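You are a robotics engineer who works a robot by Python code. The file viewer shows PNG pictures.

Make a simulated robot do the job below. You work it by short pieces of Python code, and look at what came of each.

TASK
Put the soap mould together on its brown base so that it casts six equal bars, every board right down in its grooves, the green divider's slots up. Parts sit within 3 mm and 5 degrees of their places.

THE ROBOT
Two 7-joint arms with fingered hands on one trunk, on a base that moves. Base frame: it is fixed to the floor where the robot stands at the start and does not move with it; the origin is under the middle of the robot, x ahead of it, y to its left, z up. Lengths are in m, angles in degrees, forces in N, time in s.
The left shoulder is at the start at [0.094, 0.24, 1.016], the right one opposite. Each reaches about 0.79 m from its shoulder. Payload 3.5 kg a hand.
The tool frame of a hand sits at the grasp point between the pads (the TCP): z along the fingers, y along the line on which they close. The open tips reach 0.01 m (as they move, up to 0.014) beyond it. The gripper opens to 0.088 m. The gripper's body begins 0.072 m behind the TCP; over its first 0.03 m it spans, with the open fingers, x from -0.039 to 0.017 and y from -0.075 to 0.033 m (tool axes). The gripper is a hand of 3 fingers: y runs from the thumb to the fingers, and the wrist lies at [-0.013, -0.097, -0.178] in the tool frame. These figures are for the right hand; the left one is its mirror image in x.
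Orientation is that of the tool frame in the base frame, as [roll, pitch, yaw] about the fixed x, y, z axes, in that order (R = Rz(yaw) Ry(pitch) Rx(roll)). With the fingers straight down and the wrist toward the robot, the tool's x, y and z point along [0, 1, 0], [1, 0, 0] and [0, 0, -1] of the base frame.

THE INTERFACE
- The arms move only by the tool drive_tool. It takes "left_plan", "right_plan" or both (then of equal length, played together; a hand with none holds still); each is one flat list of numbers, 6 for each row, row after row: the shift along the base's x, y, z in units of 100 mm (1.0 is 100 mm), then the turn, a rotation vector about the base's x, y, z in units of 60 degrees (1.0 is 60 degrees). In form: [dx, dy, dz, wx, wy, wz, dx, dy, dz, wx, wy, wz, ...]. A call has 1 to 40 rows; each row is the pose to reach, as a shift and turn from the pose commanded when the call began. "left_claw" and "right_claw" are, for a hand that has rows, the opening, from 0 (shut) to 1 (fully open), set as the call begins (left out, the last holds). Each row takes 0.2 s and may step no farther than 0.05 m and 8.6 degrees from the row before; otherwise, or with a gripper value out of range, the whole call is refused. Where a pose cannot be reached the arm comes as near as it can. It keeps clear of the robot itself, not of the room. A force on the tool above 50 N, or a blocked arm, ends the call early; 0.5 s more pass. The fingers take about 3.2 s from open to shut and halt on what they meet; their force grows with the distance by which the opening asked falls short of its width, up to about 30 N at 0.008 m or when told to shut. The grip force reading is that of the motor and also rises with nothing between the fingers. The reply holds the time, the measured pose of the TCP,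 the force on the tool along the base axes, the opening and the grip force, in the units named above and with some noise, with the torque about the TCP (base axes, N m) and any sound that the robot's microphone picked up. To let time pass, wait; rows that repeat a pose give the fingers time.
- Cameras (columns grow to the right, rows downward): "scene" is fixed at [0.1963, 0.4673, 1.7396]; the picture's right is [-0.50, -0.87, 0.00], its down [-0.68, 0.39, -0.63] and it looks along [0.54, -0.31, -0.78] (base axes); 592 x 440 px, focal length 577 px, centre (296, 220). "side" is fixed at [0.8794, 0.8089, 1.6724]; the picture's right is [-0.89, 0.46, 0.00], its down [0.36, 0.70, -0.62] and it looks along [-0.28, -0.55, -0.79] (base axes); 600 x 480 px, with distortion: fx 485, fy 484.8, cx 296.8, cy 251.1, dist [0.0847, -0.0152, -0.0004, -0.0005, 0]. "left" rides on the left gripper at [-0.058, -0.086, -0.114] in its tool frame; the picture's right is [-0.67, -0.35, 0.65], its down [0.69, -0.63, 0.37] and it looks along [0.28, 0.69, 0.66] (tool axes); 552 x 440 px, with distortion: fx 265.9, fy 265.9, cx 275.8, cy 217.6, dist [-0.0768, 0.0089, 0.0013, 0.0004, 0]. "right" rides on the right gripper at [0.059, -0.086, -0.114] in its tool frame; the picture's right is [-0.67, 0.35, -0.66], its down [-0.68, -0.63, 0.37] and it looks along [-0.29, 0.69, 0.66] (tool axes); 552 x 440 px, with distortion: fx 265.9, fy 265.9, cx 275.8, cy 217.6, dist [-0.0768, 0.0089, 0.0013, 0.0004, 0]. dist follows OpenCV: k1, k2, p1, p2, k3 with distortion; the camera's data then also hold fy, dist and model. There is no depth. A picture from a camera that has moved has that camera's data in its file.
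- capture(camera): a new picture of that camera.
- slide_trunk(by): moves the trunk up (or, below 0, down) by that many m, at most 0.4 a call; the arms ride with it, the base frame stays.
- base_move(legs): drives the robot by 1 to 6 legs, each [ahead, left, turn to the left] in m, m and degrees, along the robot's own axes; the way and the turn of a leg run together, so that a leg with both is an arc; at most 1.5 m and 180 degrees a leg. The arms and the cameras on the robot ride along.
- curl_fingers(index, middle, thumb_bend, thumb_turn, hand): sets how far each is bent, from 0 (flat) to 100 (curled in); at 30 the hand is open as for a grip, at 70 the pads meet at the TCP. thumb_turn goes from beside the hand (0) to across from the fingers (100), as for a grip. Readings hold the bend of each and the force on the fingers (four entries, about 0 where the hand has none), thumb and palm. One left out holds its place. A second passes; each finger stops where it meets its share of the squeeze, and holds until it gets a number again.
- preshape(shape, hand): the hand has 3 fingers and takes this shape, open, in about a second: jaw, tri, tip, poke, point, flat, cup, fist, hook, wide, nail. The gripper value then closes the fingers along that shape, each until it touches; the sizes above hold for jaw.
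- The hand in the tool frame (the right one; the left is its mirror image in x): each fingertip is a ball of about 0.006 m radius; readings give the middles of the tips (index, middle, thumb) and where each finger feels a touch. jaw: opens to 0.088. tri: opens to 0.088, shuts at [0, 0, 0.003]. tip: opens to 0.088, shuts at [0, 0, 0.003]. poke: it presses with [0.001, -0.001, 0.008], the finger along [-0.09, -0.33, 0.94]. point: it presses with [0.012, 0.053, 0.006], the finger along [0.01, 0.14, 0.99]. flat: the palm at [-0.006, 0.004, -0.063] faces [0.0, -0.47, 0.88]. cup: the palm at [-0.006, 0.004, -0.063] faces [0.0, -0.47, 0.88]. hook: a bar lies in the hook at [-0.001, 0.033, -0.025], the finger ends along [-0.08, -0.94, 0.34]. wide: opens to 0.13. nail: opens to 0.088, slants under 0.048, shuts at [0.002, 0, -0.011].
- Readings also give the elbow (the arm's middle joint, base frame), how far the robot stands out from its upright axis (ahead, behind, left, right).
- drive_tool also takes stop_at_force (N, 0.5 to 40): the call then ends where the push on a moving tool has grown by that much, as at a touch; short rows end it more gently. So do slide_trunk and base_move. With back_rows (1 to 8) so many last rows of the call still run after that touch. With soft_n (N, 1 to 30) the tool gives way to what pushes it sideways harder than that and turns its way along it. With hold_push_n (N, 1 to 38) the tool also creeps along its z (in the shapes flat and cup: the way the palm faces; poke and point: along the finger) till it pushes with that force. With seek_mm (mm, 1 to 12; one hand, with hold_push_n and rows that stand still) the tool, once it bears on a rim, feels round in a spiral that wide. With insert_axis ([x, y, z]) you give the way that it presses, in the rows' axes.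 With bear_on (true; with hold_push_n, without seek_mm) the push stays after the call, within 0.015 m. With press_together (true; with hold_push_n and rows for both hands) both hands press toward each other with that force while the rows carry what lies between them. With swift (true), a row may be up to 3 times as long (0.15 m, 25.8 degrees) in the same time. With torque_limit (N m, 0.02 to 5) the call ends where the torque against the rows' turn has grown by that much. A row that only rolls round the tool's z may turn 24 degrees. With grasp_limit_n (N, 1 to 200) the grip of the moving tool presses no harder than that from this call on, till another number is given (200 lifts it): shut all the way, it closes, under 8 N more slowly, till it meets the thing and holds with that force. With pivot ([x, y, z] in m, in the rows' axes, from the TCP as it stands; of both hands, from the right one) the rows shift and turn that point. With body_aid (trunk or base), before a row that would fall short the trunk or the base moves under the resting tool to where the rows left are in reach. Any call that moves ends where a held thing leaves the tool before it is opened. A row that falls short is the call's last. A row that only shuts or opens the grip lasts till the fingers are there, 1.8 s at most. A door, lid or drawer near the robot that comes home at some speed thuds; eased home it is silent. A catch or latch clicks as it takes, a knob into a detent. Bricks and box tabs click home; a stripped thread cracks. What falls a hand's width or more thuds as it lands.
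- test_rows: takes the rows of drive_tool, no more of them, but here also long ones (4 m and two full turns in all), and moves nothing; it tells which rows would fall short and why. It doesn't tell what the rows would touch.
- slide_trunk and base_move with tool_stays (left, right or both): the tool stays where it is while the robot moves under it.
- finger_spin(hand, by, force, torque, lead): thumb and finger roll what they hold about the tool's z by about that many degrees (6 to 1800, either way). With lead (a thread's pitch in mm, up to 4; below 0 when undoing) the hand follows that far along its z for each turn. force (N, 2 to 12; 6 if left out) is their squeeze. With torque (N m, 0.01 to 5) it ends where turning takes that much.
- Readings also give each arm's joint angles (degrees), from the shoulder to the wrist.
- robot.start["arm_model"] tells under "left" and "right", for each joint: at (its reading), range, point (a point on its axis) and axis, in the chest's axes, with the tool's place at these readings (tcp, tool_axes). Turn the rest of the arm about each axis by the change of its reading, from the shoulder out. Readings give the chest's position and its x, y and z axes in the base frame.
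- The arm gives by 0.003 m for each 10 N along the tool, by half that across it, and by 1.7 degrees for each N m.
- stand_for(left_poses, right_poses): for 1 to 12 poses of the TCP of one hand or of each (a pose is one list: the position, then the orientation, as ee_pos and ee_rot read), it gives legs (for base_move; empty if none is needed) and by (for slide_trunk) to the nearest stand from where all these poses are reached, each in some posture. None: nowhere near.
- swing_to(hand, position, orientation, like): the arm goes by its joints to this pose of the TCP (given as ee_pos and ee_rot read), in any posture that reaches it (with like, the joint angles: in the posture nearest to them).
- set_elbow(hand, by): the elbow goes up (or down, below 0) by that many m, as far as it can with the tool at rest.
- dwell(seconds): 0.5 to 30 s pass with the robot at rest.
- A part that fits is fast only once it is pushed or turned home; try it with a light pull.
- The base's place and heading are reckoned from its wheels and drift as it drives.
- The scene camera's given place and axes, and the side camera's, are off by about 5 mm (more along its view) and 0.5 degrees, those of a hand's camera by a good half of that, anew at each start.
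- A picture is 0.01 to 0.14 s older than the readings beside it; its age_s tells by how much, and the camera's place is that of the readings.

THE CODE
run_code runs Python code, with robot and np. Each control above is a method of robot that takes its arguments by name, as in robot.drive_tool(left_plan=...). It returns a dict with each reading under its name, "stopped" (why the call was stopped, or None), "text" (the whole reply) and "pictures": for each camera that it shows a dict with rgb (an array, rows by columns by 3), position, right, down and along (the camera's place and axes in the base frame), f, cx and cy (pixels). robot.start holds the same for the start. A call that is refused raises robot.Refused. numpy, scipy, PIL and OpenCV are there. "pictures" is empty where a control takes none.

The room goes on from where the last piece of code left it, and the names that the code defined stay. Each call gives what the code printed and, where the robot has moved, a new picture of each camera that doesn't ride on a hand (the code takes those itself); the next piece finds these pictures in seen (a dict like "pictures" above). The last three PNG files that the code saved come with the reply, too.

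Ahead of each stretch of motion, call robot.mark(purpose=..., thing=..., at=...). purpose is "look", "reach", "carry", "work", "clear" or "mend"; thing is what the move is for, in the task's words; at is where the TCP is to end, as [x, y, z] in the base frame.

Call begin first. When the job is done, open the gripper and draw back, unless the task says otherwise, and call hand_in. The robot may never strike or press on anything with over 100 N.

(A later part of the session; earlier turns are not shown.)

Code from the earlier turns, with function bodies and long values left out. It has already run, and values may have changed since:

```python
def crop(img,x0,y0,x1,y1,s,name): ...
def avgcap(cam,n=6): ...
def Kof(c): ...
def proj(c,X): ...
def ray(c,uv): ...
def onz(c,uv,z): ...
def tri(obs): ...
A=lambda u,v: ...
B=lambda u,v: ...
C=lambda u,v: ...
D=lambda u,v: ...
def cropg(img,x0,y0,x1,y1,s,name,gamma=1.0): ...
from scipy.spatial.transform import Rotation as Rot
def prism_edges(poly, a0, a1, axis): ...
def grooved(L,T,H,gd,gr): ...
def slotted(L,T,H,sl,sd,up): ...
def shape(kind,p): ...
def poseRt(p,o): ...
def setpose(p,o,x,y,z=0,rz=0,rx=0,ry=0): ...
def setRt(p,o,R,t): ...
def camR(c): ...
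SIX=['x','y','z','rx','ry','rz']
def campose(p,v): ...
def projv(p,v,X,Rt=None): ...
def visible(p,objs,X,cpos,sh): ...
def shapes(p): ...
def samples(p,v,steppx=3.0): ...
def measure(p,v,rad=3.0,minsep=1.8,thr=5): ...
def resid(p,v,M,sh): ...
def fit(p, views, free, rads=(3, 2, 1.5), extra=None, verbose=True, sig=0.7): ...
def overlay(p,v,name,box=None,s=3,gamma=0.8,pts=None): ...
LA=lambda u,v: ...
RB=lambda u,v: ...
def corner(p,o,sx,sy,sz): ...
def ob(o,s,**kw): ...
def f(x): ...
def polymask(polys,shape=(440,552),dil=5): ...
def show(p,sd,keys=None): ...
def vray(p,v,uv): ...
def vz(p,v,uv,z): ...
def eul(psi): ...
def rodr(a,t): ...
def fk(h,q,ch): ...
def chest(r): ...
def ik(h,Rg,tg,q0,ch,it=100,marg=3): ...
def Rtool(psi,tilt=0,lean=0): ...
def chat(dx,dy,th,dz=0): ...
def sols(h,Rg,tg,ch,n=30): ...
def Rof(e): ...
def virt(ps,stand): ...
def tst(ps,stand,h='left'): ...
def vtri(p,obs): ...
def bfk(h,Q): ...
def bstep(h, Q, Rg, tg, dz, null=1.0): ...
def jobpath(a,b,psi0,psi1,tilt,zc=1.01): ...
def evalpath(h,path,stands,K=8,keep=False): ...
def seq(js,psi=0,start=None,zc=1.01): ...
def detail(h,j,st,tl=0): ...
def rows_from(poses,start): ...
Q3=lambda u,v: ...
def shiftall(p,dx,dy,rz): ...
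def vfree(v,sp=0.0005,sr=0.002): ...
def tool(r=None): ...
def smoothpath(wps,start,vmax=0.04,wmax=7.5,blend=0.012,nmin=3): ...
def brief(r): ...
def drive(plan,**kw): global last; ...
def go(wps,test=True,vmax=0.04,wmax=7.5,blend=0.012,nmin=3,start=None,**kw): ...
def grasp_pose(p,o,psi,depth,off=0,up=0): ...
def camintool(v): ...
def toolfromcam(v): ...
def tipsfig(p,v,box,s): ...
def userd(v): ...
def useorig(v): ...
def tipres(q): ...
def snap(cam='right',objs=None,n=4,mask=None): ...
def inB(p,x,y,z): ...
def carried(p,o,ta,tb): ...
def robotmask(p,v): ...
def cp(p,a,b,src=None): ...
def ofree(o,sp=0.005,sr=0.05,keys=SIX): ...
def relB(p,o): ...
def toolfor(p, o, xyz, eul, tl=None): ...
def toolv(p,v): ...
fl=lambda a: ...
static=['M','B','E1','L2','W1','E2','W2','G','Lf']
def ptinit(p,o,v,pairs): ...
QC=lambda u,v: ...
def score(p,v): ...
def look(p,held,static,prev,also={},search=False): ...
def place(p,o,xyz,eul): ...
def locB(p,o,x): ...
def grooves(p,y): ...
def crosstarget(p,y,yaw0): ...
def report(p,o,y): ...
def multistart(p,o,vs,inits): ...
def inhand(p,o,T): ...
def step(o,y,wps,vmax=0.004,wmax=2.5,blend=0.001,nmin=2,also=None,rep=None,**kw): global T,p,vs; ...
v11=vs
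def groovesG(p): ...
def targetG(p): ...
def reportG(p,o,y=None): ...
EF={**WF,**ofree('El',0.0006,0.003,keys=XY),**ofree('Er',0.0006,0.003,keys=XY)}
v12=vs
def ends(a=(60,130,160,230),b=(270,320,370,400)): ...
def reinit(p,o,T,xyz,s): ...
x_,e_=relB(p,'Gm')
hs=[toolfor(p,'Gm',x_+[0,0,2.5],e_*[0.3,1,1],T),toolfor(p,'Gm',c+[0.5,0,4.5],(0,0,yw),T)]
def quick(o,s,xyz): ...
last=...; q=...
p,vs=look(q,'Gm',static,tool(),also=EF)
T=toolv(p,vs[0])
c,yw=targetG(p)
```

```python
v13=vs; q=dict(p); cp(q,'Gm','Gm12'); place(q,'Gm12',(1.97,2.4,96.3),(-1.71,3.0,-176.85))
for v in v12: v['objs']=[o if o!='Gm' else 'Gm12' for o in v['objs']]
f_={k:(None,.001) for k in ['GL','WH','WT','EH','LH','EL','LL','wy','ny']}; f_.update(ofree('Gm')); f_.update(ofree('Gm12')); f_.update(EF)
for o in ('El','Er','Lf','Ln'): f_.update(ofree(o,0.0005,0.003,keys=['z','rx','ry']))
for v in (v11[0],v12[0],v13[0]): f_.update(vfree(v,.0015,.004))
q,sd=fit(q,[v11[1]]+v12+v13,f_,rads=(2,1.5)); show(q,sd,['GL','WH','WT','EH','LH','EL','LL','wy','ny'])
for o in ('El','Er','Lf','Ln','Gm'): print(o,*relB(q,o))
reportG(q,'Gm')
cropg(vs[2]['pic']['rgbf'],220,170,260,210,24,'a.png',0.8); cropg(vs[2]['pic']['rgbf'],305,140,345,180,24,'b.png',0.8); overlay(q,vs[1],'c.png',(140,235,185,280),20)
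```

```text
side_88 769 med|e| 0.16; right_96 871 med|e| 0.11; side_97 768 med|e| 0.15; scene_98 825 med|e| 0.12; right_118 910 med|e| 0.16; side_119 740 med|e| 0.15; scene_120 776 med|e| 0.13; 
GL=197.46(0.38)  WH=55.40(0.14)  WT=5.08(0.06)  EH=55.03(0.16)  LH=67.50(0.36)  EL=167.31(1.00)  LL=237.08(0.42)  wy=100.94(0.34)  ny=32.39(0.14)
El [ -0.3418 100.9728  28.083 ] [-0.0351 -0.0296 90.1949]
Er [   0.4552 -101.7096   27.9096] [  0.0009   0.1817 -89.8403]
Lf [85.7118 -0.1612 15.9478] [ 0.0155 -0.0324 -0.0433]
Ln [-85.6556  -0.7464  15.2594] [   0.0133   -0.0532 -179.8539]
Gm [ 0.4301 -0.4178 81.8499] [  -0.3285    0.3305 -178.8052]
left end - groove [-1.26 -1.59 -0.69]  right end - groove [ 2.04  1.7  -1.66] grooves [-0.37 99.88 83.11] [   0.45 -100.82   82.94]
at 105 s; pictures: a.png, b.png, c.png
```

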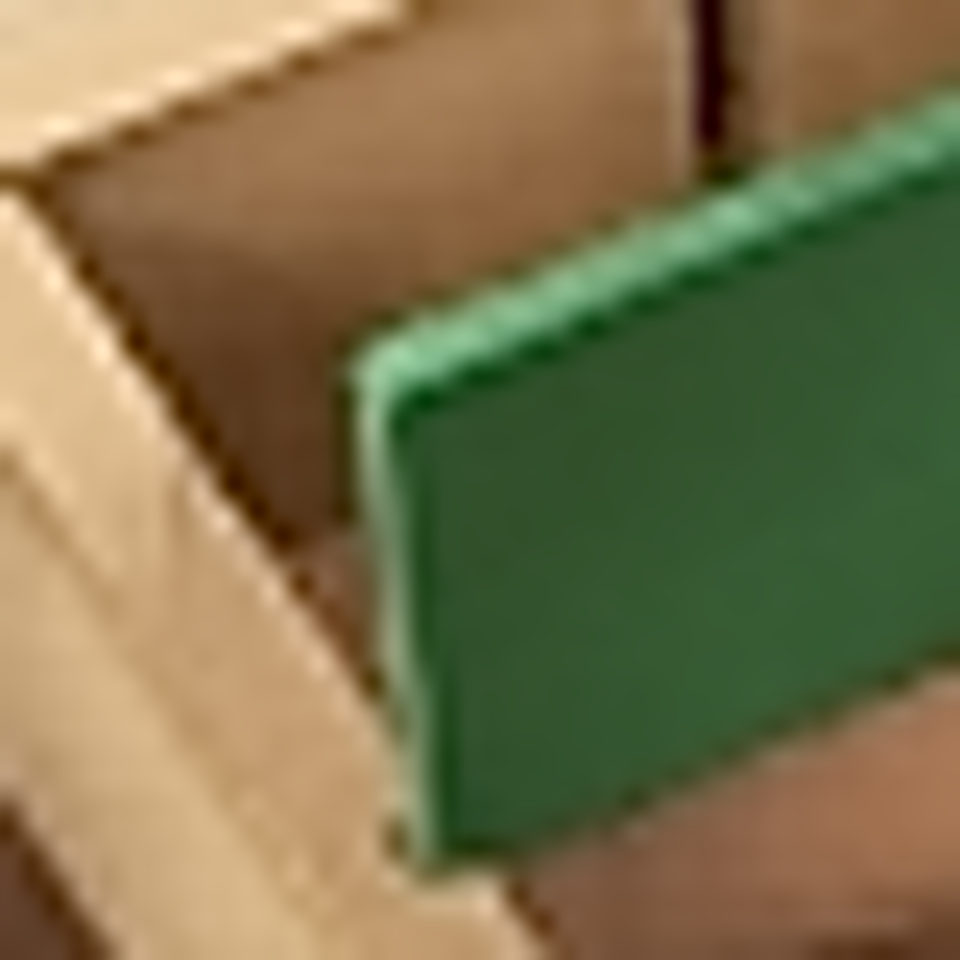

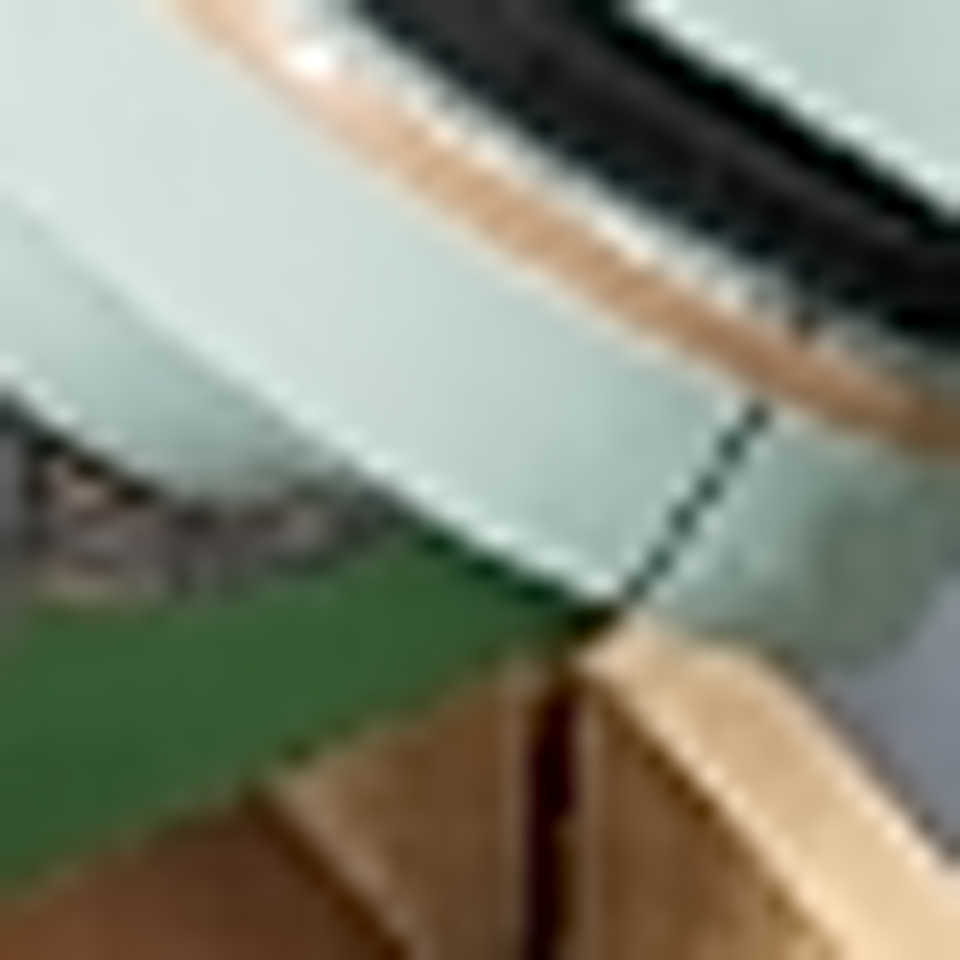

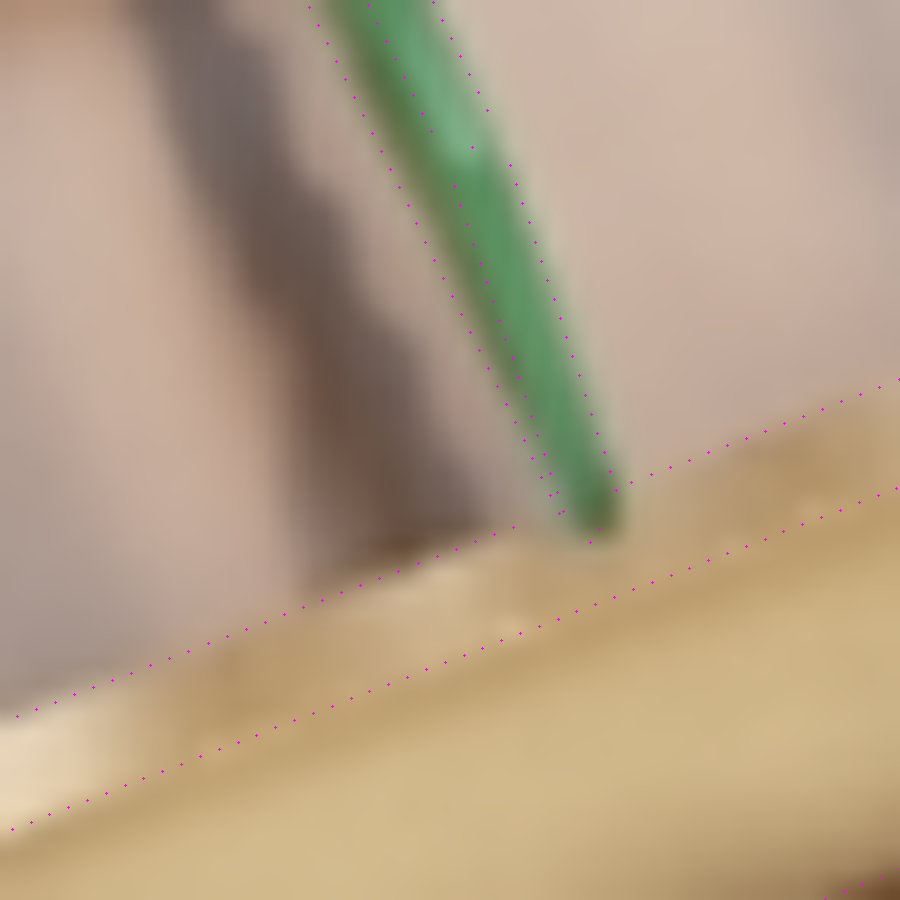

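```python
x_,e_=relB(p,'Gm')
step('Gm',None,[(x_+[0,0,0.0],e_+[0.2,0,-1.15])],also=EF,rep=reportG,vmax=0.0012,wmax=0.5,stop_at_force=5)
ends((50,130,150,230),(270,310,370,390))
```

```text
aim [0.8498 0.1284 0.9826] [172.5243   3.6998  95.8598]
t 106.5 stopped: None | pos [0.8506, 0.1284, 0.983] rot [172.5, 3.9, 95.6] F [0.3, 0.1, -0.7] T [-0.02, -0.02, 0.02] w 0.0 gf 21.2
    right_bend: [70.0, 71.0, 68.0, 100.0]
    right_finger forces: [12.6, 8.1, 0.0, 0.0, 20.7, 0.0]
    right_fingertips: [[0.0046, 0.0049, 0.0026], [-0.0103, 0.004, 0.0035], [-0.0002, -0.0076, 0.0023]]
    right_touch: [[0.0042, 0.002, 0.003], [-0.0102, -0.0009, 0.0033], [-0.0007, -0.004, 0.001]]
    right_joint angles: [136.9, 87.2, -108.0, 113.3, -120.9, 64.5, -143.3]
    right joints allow a turn about the tool's z of: [340.0, -20.0]
    robot x, y, heading: [0.2537, 0.3905, -0.2]
    chest position: [0.318, 0.3892, 1.0243]
scores [714, 714, 714]
hand only [ 0.5613 -0.7785 81.4117] [  -0.062     0.5297 -179.8654]
right_121 884 med|e| 0.15; side_122 738 med|e| 0.18; scene_123 772 med|e| 0.14; 
view offs [-0.22, 1.29, 0.05, 2.32, -1.48, 1.86]
fixed only [ 0.65   -0.5892 81.4261] [   0.4473    0.0681 -179.8165]
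Gm [ 0.5355 -0.9011 81.4916] [  -0.0461    0.4574 -179.9191] sd [0.1, 0.13, 0.17, 1.56, 2.15, 1.32]
El [ -0.2603 101.04    27.6   ] [ 0.      0.     90.1329] sd [0.27, 0.09, 1.36]
Er [   0.0962 -102.2011   27.6   ] [  0.       0.     -89.7773] sd [0.19, 0.2, 2.4]
Lf [85.8716 -0.2448 15.6   ] [ 0.      0.     -0.1579] sd [0.16, 0.21, 1.98]
Ln [-85.8855  -0.8892  15.6   ] [   0.        0.     -179.9318] sd [0.07, 0.18, 0.97]
tool by vision [0.8501 0.128  0.9822] [172.4435   3.7337  95.6699]
left end - groove [ 0.65 -2.03 -1.64]  right end - groove [ 0.58  1.39 -1.8 ] grooves [-0.26 99.98 83.21] [   0.09 -101.14   83.21]
in hand (array([ 1.3, -6. , 37.8]), array([7.26, 3.39, 5.63]))
at 106 s; pictures: scene, side, a.png, b.png
```

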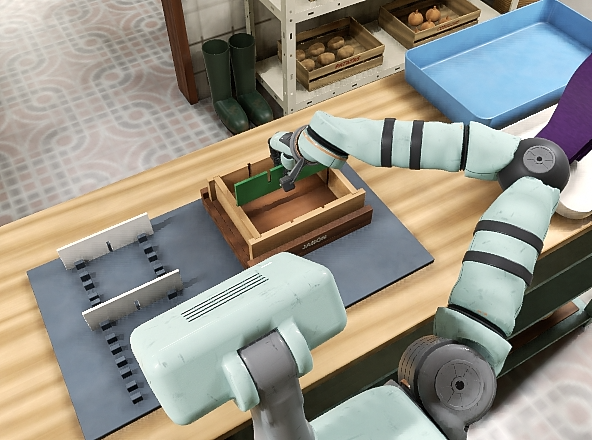

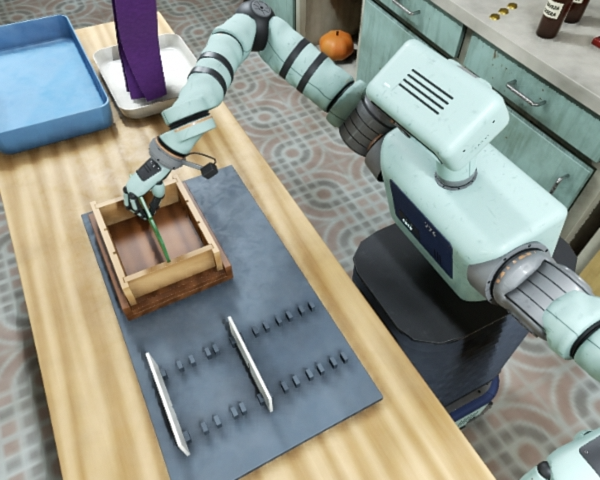

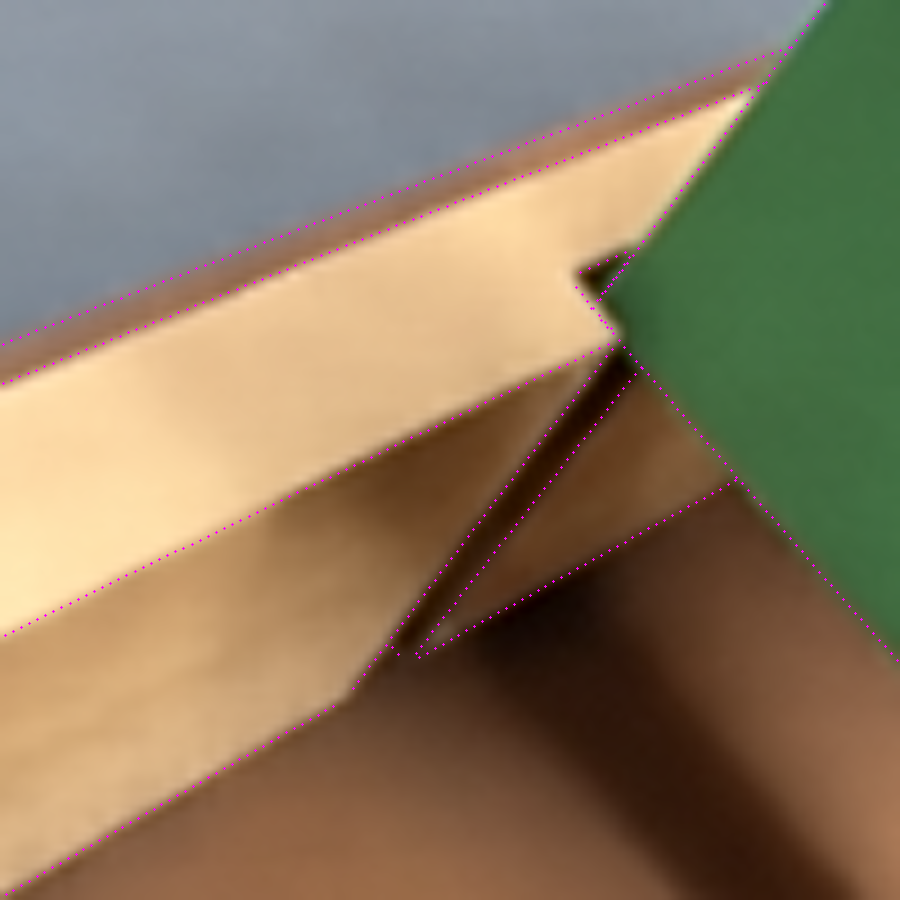

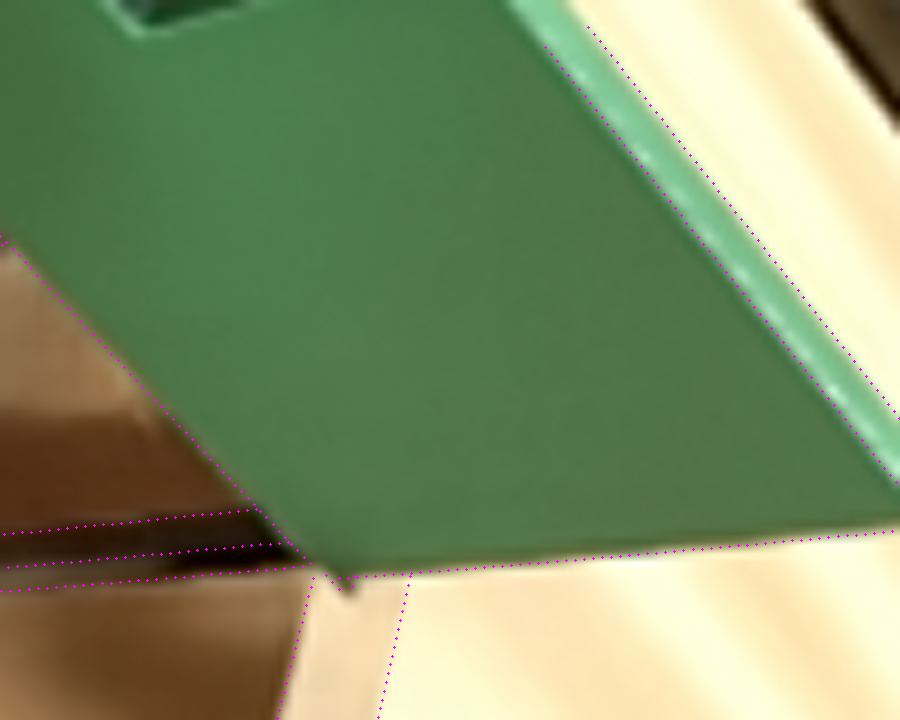

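```python
import inspect
c,yw=targetG(p); print(c,yw)
h=toolfor(p,'Gm',[c[0],c[1],27.0],(0,0,yw),T)
robot.mark(purpose='carry',thing='green divider',at=fl(h[1]))
step('Gm',None,[(c+[0.2,0,-7],(0,0,yw))],also=EF,rep=reportG,vmax=0.002,stop_at_force=4)
from PIL import Image
Image.fromarray(vs[0]['rgb'] if 'rgb' in vs[0] else robot.capture(camera='right')['pictures']['right']['rgb']).resize((1104,880)).save('hand.png')
```

```text
[-0.0829 -0.5805 83.2072] 180.09969164857125
aim [0.8499 0.1283 0.9769] [172.9043   3.7366  95.7185]
t 107.8 stopped: None | pos [0.8484, 0.1279, 0.9766] rot [173.0, 4.1, 95.7] F [1.2, 0.1, -0.1] T [0.0, -0.01, 0.02] w 0.0 gf 20.7
    right_bend: [70.0, 71.0, 68.0, 100.0]
    right_finger forces: [12.9, 8.1, 0.0, 0.0, 20.6, 0.1]
    right_fingertips: [[0.0039, 0.005, 0.0028], [-0.0103, 0.004, 0.0035], [-0.0002, -0.0076, 0.0023]]
    right_touch: [[0.004, 0.0022, 0.0028], [-0.0101, -0.0001, 0.0022], [-0.0009, -0.0038, 0.002]]
    right_joint angles: [136.4, 86.9, -108.2, 113.5, -121.1, 64.4, -143.1]
    right joints allow a turn about the tool's z of: [340.0, -20.0]
    robot x, y, heading: [0.2537, 0.3905, -0.2]
    chest position: [0.3179, 0.3892, 1.0243]
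scores [714, 714, 714]
hand only [-0.2539 -0.0976 76.7796] [  -0.0125    0.5583 -179.8019]
right_124 892 med|e| 0.16; side_125 741 med|e| 0.19; scene_126 768 med|e| 0.14; 
view offs [0.99, -1.26, 0.03, 1.14, -3.48, 3.09]
fixed only [-0.78    0.3255 77.2407] [  0.748    0.1089 179.8475]
Gm [-0.2404 -0.1221 76.7437] [   0.0119    0.4988 -179.8369] sd [0.11, 0.13, 0.17, 1.63, 2.16, 1.42]
El [ -0.1994 101.0168  27.6   ] [ 0.      0.     90.1181] sd [0.27, 0.09, 1.26]
Er [   0.1155 -102.223    27.6   ] [  0.       0.     -89.7412] sd [0.21, 0.2, 2.44]
Lf [85.8893 -0.3215 15.6   ] [ 0.      0.     -0.1804] sd [0.16, 0.18, 1.99]
Ln [-85.8858  -0.9507  15.6   ] [   0.        0.     -179.9239] sd [0.07, 0.17, 0.95]
tool by vision [0.8493 0.1288 0.9774] [173.0451   3.8305  95.7309]
left end - groove [-0.32 -1.23 -6.48]  right end - groove [-0.07  2.19 -6.44] grooves [-0.2  99.95 83.21] [   0.11 -101.16   83.21]
in hand (array([ 1.3, -5.6, 37.8]), array([6.63, 3.46, 5.6 ]))
at 108 s; pictures: scene, side, hand.png
```

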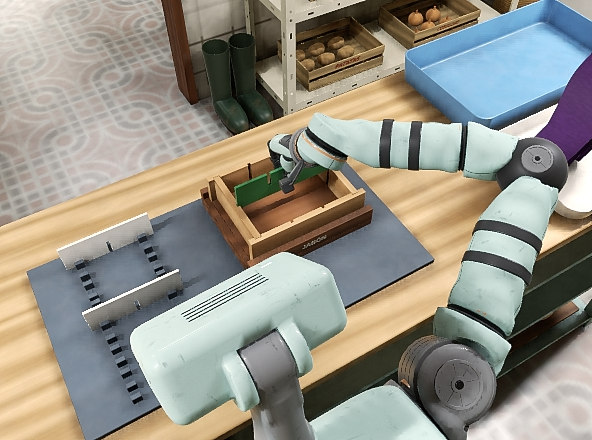

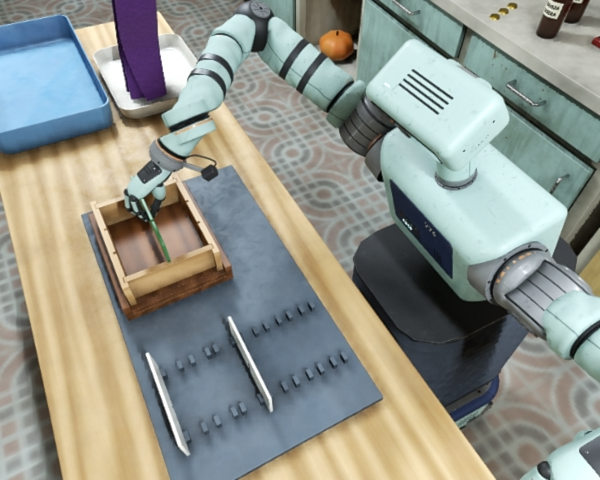

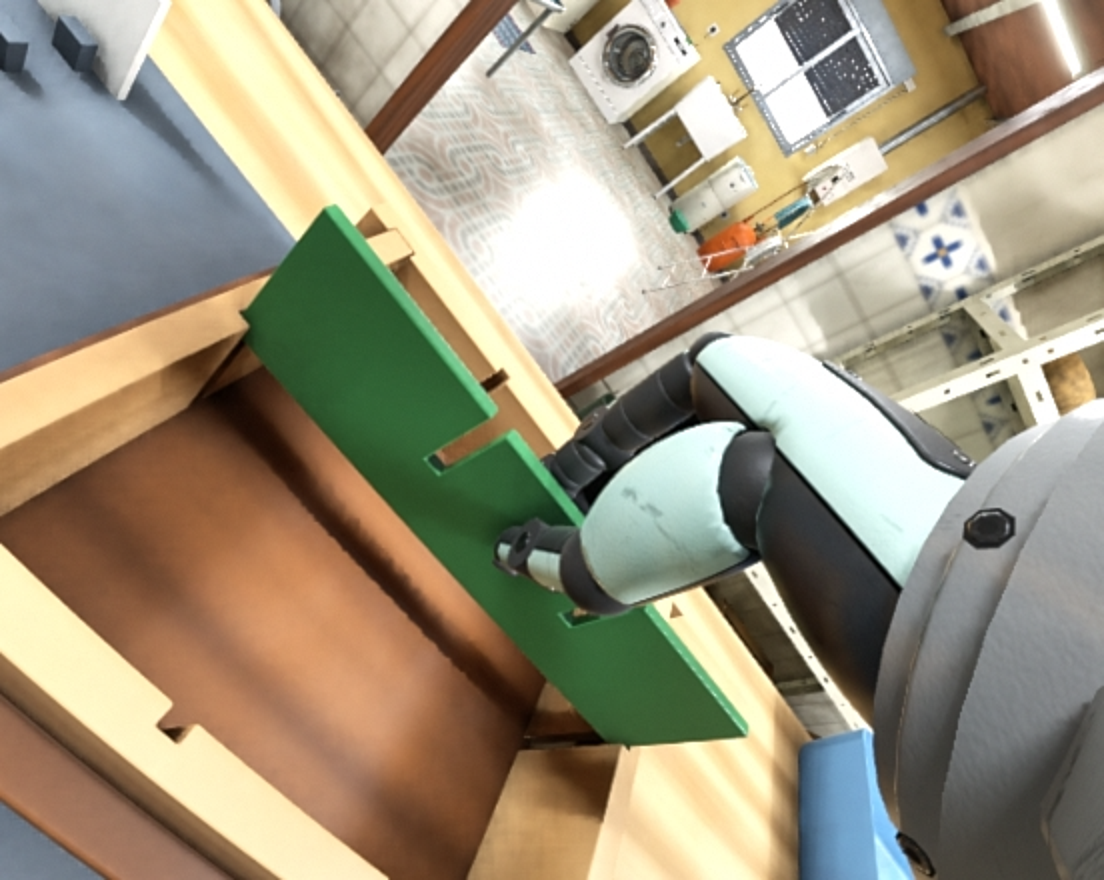

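```python
c,yw=targetG(p)
step('Gm',None,[([0.1,-0.5,34.0],(0,0,yw)),([0.1,-0.5,26.8],(0,0,yw),2)],also=EF,rep=reportG,vmax=0.005,stop_at_force=6)
Image.fromarray(vs[0]['rgb']).resize((1104,880)).save('hand.png')
```

```text
aim [0.85   0.1284 0.9275] [173.5417   3.7719  95.6885]
t 110.9 stopped: None | pos [0.8493, 0.1278, 0.9281] rot [173.4, 3.8, 95.7] F [-0.3, -0.6, 2.9] T [0.0, -0.01, 0.0] w 0.0 gf 21.3
    right_bend: [70.0, 71.0, 68.0, 100.0]
    right_finger forces: [12.3, 8.8, 0.1, 0.0, 20.9, 0.0]
    right_fingertips: [[0.0039, 0.005, 0.0028], [-0.0103, 0.004, 0.0035], [-0.0012, -0.0071, 0.0023]]
    right_touch: [[0.0035, 0.0018, 0.0029], [-0.0098, -0.0005, 0.0037], [-0.0012, -0.0038, 0.0022]]
    right_joint angles: [131.9, 85.7, -111.5, 115.4, -126.9, 58.5, -134.6]
    right joints allow a turn about the tool's z of: [350.0, -20.0]
    robot x, y, heading: [0.2537, 0.3905, -0.2]
    chest position: [0.3172, 0.3889, 1.0251]
scores [549, 550, 710]
hand only [-0.9179 -0.1907 29.728 ] [  -0.3041    0.5243 -179.6829]
right_127 910 med|e| 0.12; side_128 721 med|e| 0.18; scene_129 739 med|e| 0.15; 
view offs [1.78, -1.0, 0.86, -1.04, -7.81, 4.32]
fixed only [-1.6134  2.4051 30.8424] [  -1.4416    0.5577 -179.146 ]
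Gm [-1.0822 -0.1134 29.9229] [  -0.4897    0.4126 -179.677 ] sd [0.3, 0.25, 0.39, 3.53, 4.16, 4.17]
El [ -0.1969 101.054   27.6   ] [ 0.      0.     89.9973] sd [0.6, 0.12, 1.23]
Er [   0.1137 -102.0019   27.6   ] [  0.      0.    -89.548] sd [0.6, 0.23, 2.33]
Lf [85.9471 -0.5173 15.6   ] [ 0.      0.     -0.2769] sd [0.17, 0.16, 2.0]
Ln [-85.7605  -1.3308  15.6   ] [  0.       0.     179.9728] sd [0.07, 0.19, 1.0]
tool by vision [0.8505 0.128  0.9283] [173.6773   3.3659  95.7078]
left end - groove [ -1.45  -1.26 -52.44]  right end - groove [ -0.62   1.98 -54.13] grooves [-0.2  99.99 83.21] [   0.11 -100.94   83.21]
in hand (array([ 1.8, -6.9, 35.4]), array([6.03, 3.54, 5.39]))
Traceback (most recent call last):
  File "code72", line 3, in <module>
    Image.fromarray(vs[0]['rgb']).resize((1104,880)).save('hand.png')
                    ~~~~~^^^^^^^
KeyError: 'rgb'
at 111 s; pictures: scene, side
```

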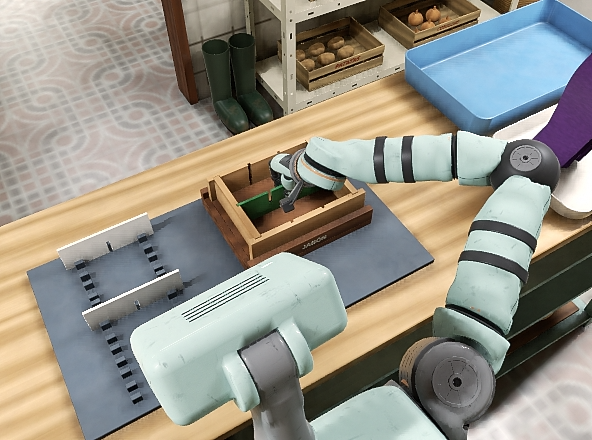

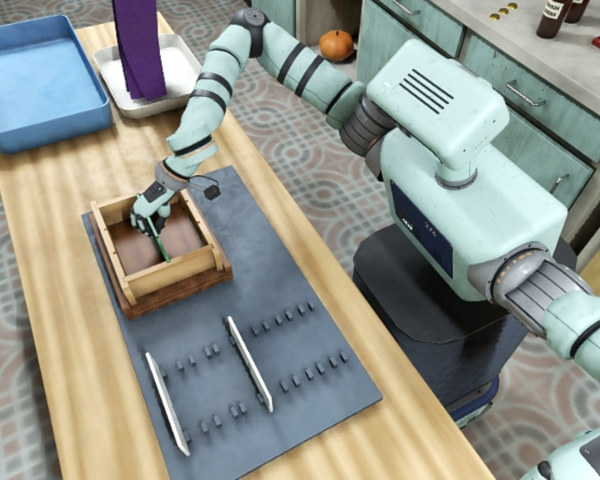

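```python
print(vs[0].keys())
im=robot.capture(camera='right')['pictures']['right']['rgb']
Image.fromarray(im).resize((1104,880),Image.BICUBIC).save('hand.png')
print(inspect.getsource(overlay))
overlay(p,vs[0],'ov.png',(80,60,440,420),3)
q=dict(p); place(q,'Gm',[0,-0.3,27.6],(0,0,180.1)); overlay(q,vs[0],'ov2.png',(80,60,440,420),3)
print(score(p,vs[0]),score(q,vs[0]))
```

```text
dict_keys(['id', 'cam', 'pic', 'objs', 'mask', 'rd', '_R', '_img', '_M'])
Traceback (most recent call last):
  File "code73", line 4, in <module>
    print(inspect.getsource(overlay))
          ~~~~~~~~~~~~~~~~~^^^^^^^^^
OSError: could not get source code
at 111 s; pictures: hand.png
```

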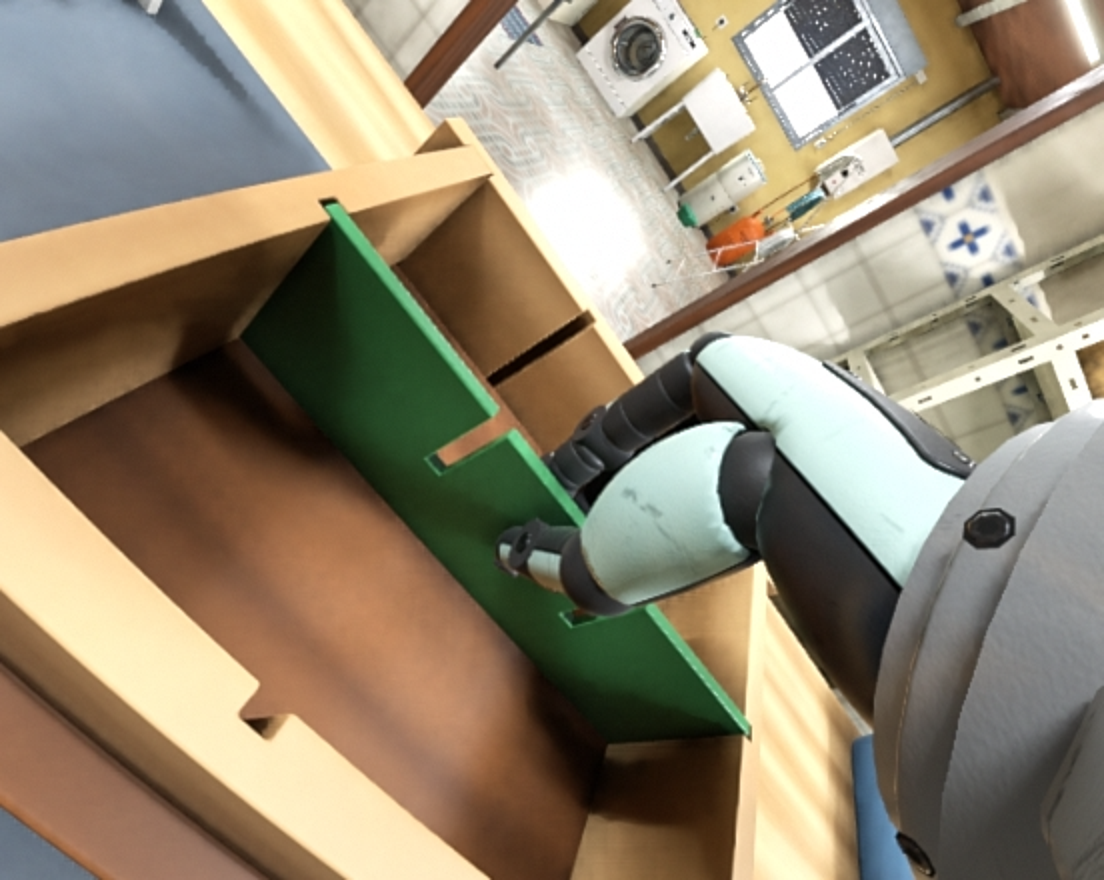

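```python
I=Image.fromarray(im)
a=I.crop((105,80,205,190)).resize((700,770),Image.BICUBIC); b=I.crop((290,310,390,420)).resize((700,770),Image.BICUBIC)
o=Image.new('RGB',(1400,770)); o.paste(a,(0,0)); o.paste(b,(700,0)); o.save('ends.png')
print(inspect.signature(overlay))
q=dict(p); place(q,'Gm',[0,-0.3,27.6],(0,0,180.1))
for k in SIX: q['v_%s.%s'%(vs[0]['id'],k)]=0
q,sd=fit(q,vs,{**vfree(vs[0],.0015,.003),**{'Gm.x':(None,.001),'Gm.y':(None,.001),'Gm.ry':(None,.01),'Gm.rz':(None,.005)},**EF},rads=(5,3,2,1.5))
print(score(p,vs[0]),score(q,vs[0]),relB(q,'Gm'))
overlay(q,vs[0],'ov2.png',(0,40,440,440),2.5)
```

```text
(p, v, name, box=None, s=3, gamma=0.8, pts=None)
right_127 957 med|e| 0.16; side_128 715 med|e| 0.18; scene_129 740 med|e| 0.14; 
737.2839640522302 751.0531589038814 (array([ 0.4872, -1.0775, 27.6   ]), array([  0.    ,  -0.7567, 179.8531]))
at 111 s; pictures: ends.png, ov2.png
```

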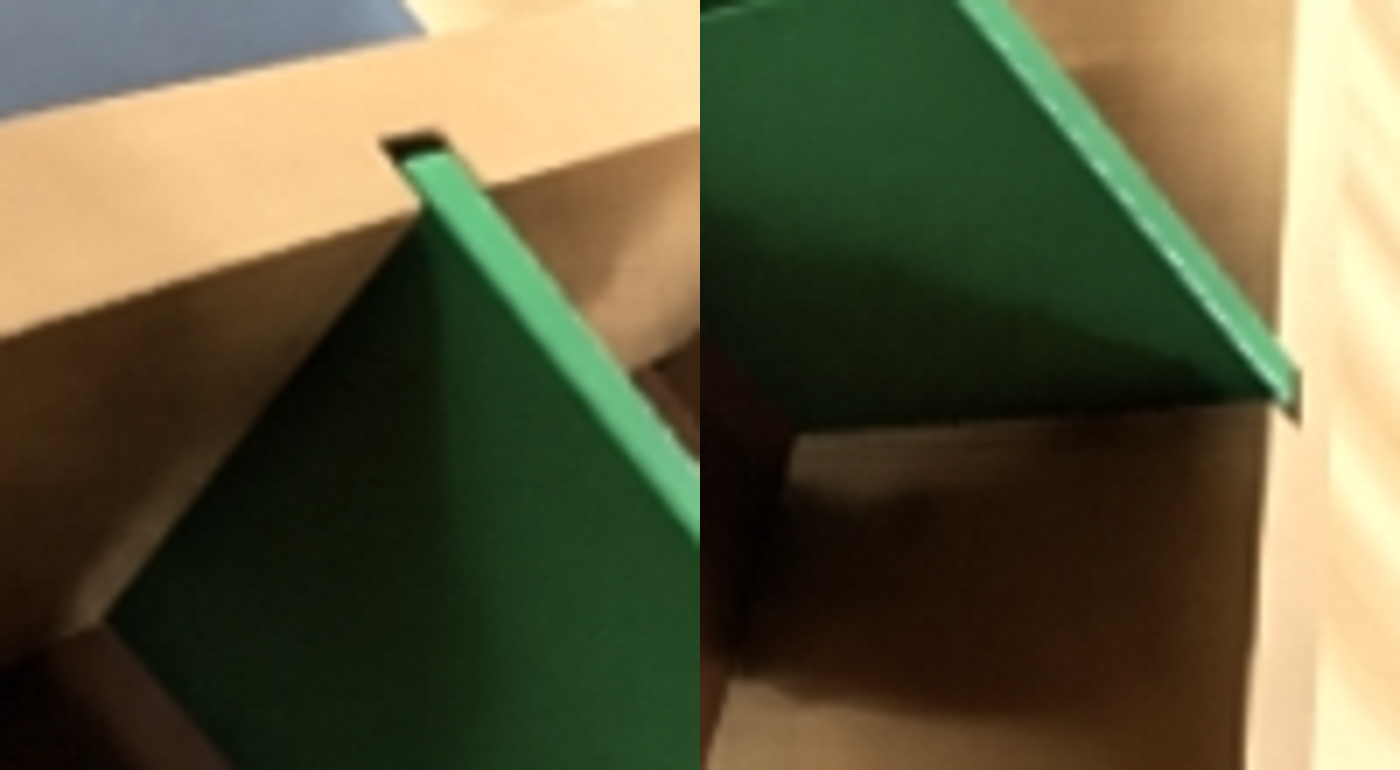

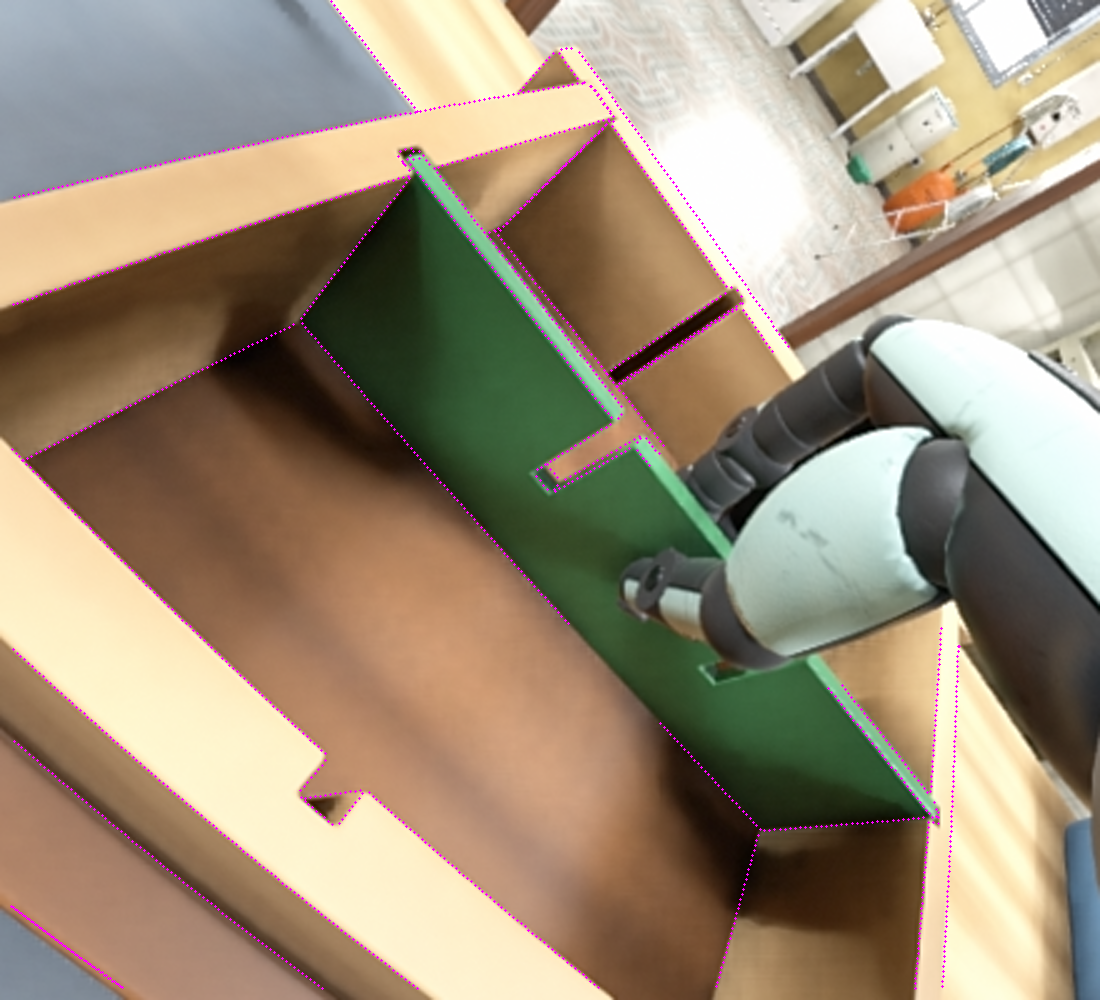

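```python
p=q; T=toolv(p,vs[0])
robot.mark(purpose='clear',thing='green divider',at=fl(T[1]+[0,0,0.06]))
drive([0]*6,right_claw=0.33)
static.append('Gm')
place(p,'Gm',[0.1,-0.7,27.6],(0,0,180.0))
GF={**EF,'Gm.x':(None,.0006),'Gm.y':(None,.001),'Gm.ry':(None,.008),'Gm.rz':(None,.003)}
p,vs=look(p,None,static,T,also={**GF,'Gm.z':(None,.001),'Gm.rx':(None,.005),'W1.x':(None,.002),'W1.y':(None,.002),'W1.ry':(None,.05),'W1.rz':(None,.02)})
T=toolv(p,vs[0])
print([p['W1.'+k] for k in SIX],[p['W2.'+k] for k in SIX])
g=grasp_pose(p,'W1',0,0.016,-0.023); print(g)
```

```text
t 112.5 stopped: None | pos [0.8504, 0.128, 0.9269] rot [173.4, 3.8, 95.8] F [-0.2, -0.3, -0.2] T [0.01, -0.01, 0.03] w 0.0272 gf 0.1
    right_mean force: [0.1, -0.28, 1.38]
    right_bend: [57.0, 57.0, 58.0, 100.0]
    right_finger forces: [0.1, 0.0, 0.0, 0.0, 0.0, 0.0]
    right_fingertips: [[0.0048, 0.0205, 0.0034], [-0.0086, 0.0202, 0.003], [0.0001, -0.0226, 0.003]]
    right_joint angles: [131.8, 85.7, -111.5, 115.5, -127.0, 58.4, -134.5]
    right joints allow a turn about the tool's z of: [350.0, -20.0]
    robot x, y, heading: [0.2537, 0.3905, -0.2]
    chest position: [0.3177, 0.3889, 1.025]
scores [617, 617, 617]
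right_130 988 med|e| 0.13; side_131 716 med|e| 0.18; scene_132 736 med|e| 0.14; 
view offs [1.11, -0.93, 0.08, -2.49, -7.49, 4.29]
El [  0.6255 100.9783  27.6   ] [ 0.      0.     89.9991] sd [0.24, 0.12, 1.2]
Er [   0.1964 -102.0057   27.6   ] [  0.       0.     -89.3722] sd [0.21, 0.23, 2.34]
Gm [ 0.2467 -0.0823 28.2857] [ -0.2602   0.2375 179.9871] sd [0.23, 0.18, 2.9, 2.07, 0.29, 2.02]
Lf [85.8355 -0.559  15.6   ] [ 0.      0.     -0.2917] sd [0.17, 0.15, 2.01]
Ln [-85.786   -1.3539  15.6   ] [  0.       0.     179.9749] sd [0.07, 0.18, 0.98]
W1 [-56.0169 326.3927   0.    ] [-0.     -0.0663  0.0388] sd [0.24, 0.45, 4.95, 2.22]
tool by vision [0.8506 0.1286 0.927 ] [173.7164   3.4009  95.7433]
[np.float64(0.7915077545152579), np.float64(0.45374615369359345), 0.0, 0.0, np.float64(-0.0011573071397501706), np.float64(0.0042938335837467865)] [np.float64(0.9347545260821157), np.float64(0.454958062048567), 0.0005, 0.0, np.float64(0.18258470052023862), np.float64(-0.0009300096368201429)]
(array([[-0.0043,  1.    ,  0.    ],
       [ 1.    ,  0.0043,  0.    ],
       [ 0.    ,  0.    , -1.    ]]), array([0.7916, 0.4307, 0.9019]))
at 113 s; pictures: scene, side
```

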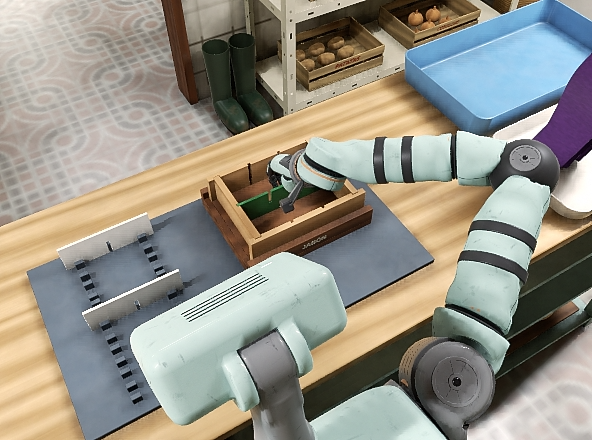

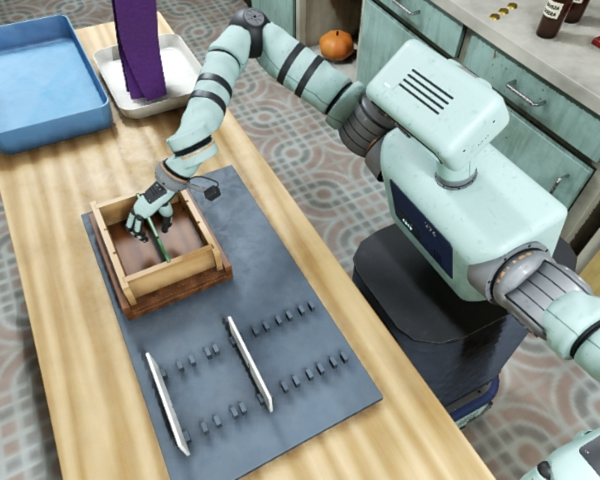

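```python
place(p,'Gm',[0.25,-0.4,27.6],(0,0,180.0))
g=grasp_pose(p,'W1',0,0.016,-0.023); g=(g[0],g[1]+[0.0015,0,0])
robot.mark(purpose='reach',thing='white divider',at=fl(g[1]))
go([(T[0],T[1]+[0,0,0.06],1.3),(g[0],g[1]+[0,0,0.08]),(g[0],g[1],2.2)],start=T)
p,vs=look(p,None,static,T,also={'W1.x':(None,.002),'W1.y':(None,.002),'W1.ry':(None,.05),'W1.rz':(None,.02),**GF})
T=toolv(p,vs[0]); print(inhand(p,'W1',T))
overlay(p,vs[0],'ov.png',None,2)
```

```text
t 116.3 stopped: None | pos [0.7929, 0.4307, 0.9027] rot [179.9, 0.4, 90.2] F [0.2, 0.4, 0.1] T [0.01, 0.01, -0.01] w 0.0272 gf 0.0
    right_bend: [57.0, 57.0, 58.0, 100.0]
    right_finger forces: [0.1, 0.0, 0.0, 0.1, 0.0, 0.0]
    right_fingertips: [[0.0048, 0.0205, 0.0034], [-0.0086, 0.0202, 0.003], [0.0001, -0.021, 0.0025]]
    right_joint angles: [136.1, 35.2, -102.0, 102.7, -125.1, 80.2, -102.3]
    right joints allow a turn about the tool's z of: [70.0, -60.0]
    robot x, y, heading: [0.2537, 0.3905, -0.2]
    chest position: [0.3185, 0.3907, 1.0246]
scores [271, 281, 282]
right_133 514 med|e| 0.30; side_134 721 med|e| 0.16; scene_135 196 med|e| 0.15; 
view offs [-1.14, -1.02, -0.39, -0.46, -1.98, 1.66]
El [  0.627  100.6348  27.6   ] [ 0.      0.     90.1909] sd [0.6, 0.17, 2.37]
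Er [   0.1935 -101.7241   27.6   ] [  0.       0.     -89.4125] sd [0.6, 0.27, 2.73]
Gm [ 0.4648 -0.1537 27.6   ] [  0.      -0.1207 179.9665] sd [0.41, 0.69, 6.72, 2.71]
Lf [85.6584 -0.4514 15.6   ] [ 0.      0.     -0.1514] sd [0.2, 0.36, 2.25]
Ln [-85.6108  -1.2725  15.6   ] [   0.        0.     -179.9613] sd [0.2, 0.37, 2.28]
W1 [-56.2994 326.0438   0.    ] [ 0.     -0.0371 -0.1618] sd [0.19, 0.21, 2.9, 1.44]
tool by vision [0.7927 0.4325 0.9023] [179.9678   0.2717  90.1609]
(array([21.1, -1.4, 39.8]), array([-0.  ,  0.27,  0.12]))
at 116 s; pictures: scene, side, ov.png
```

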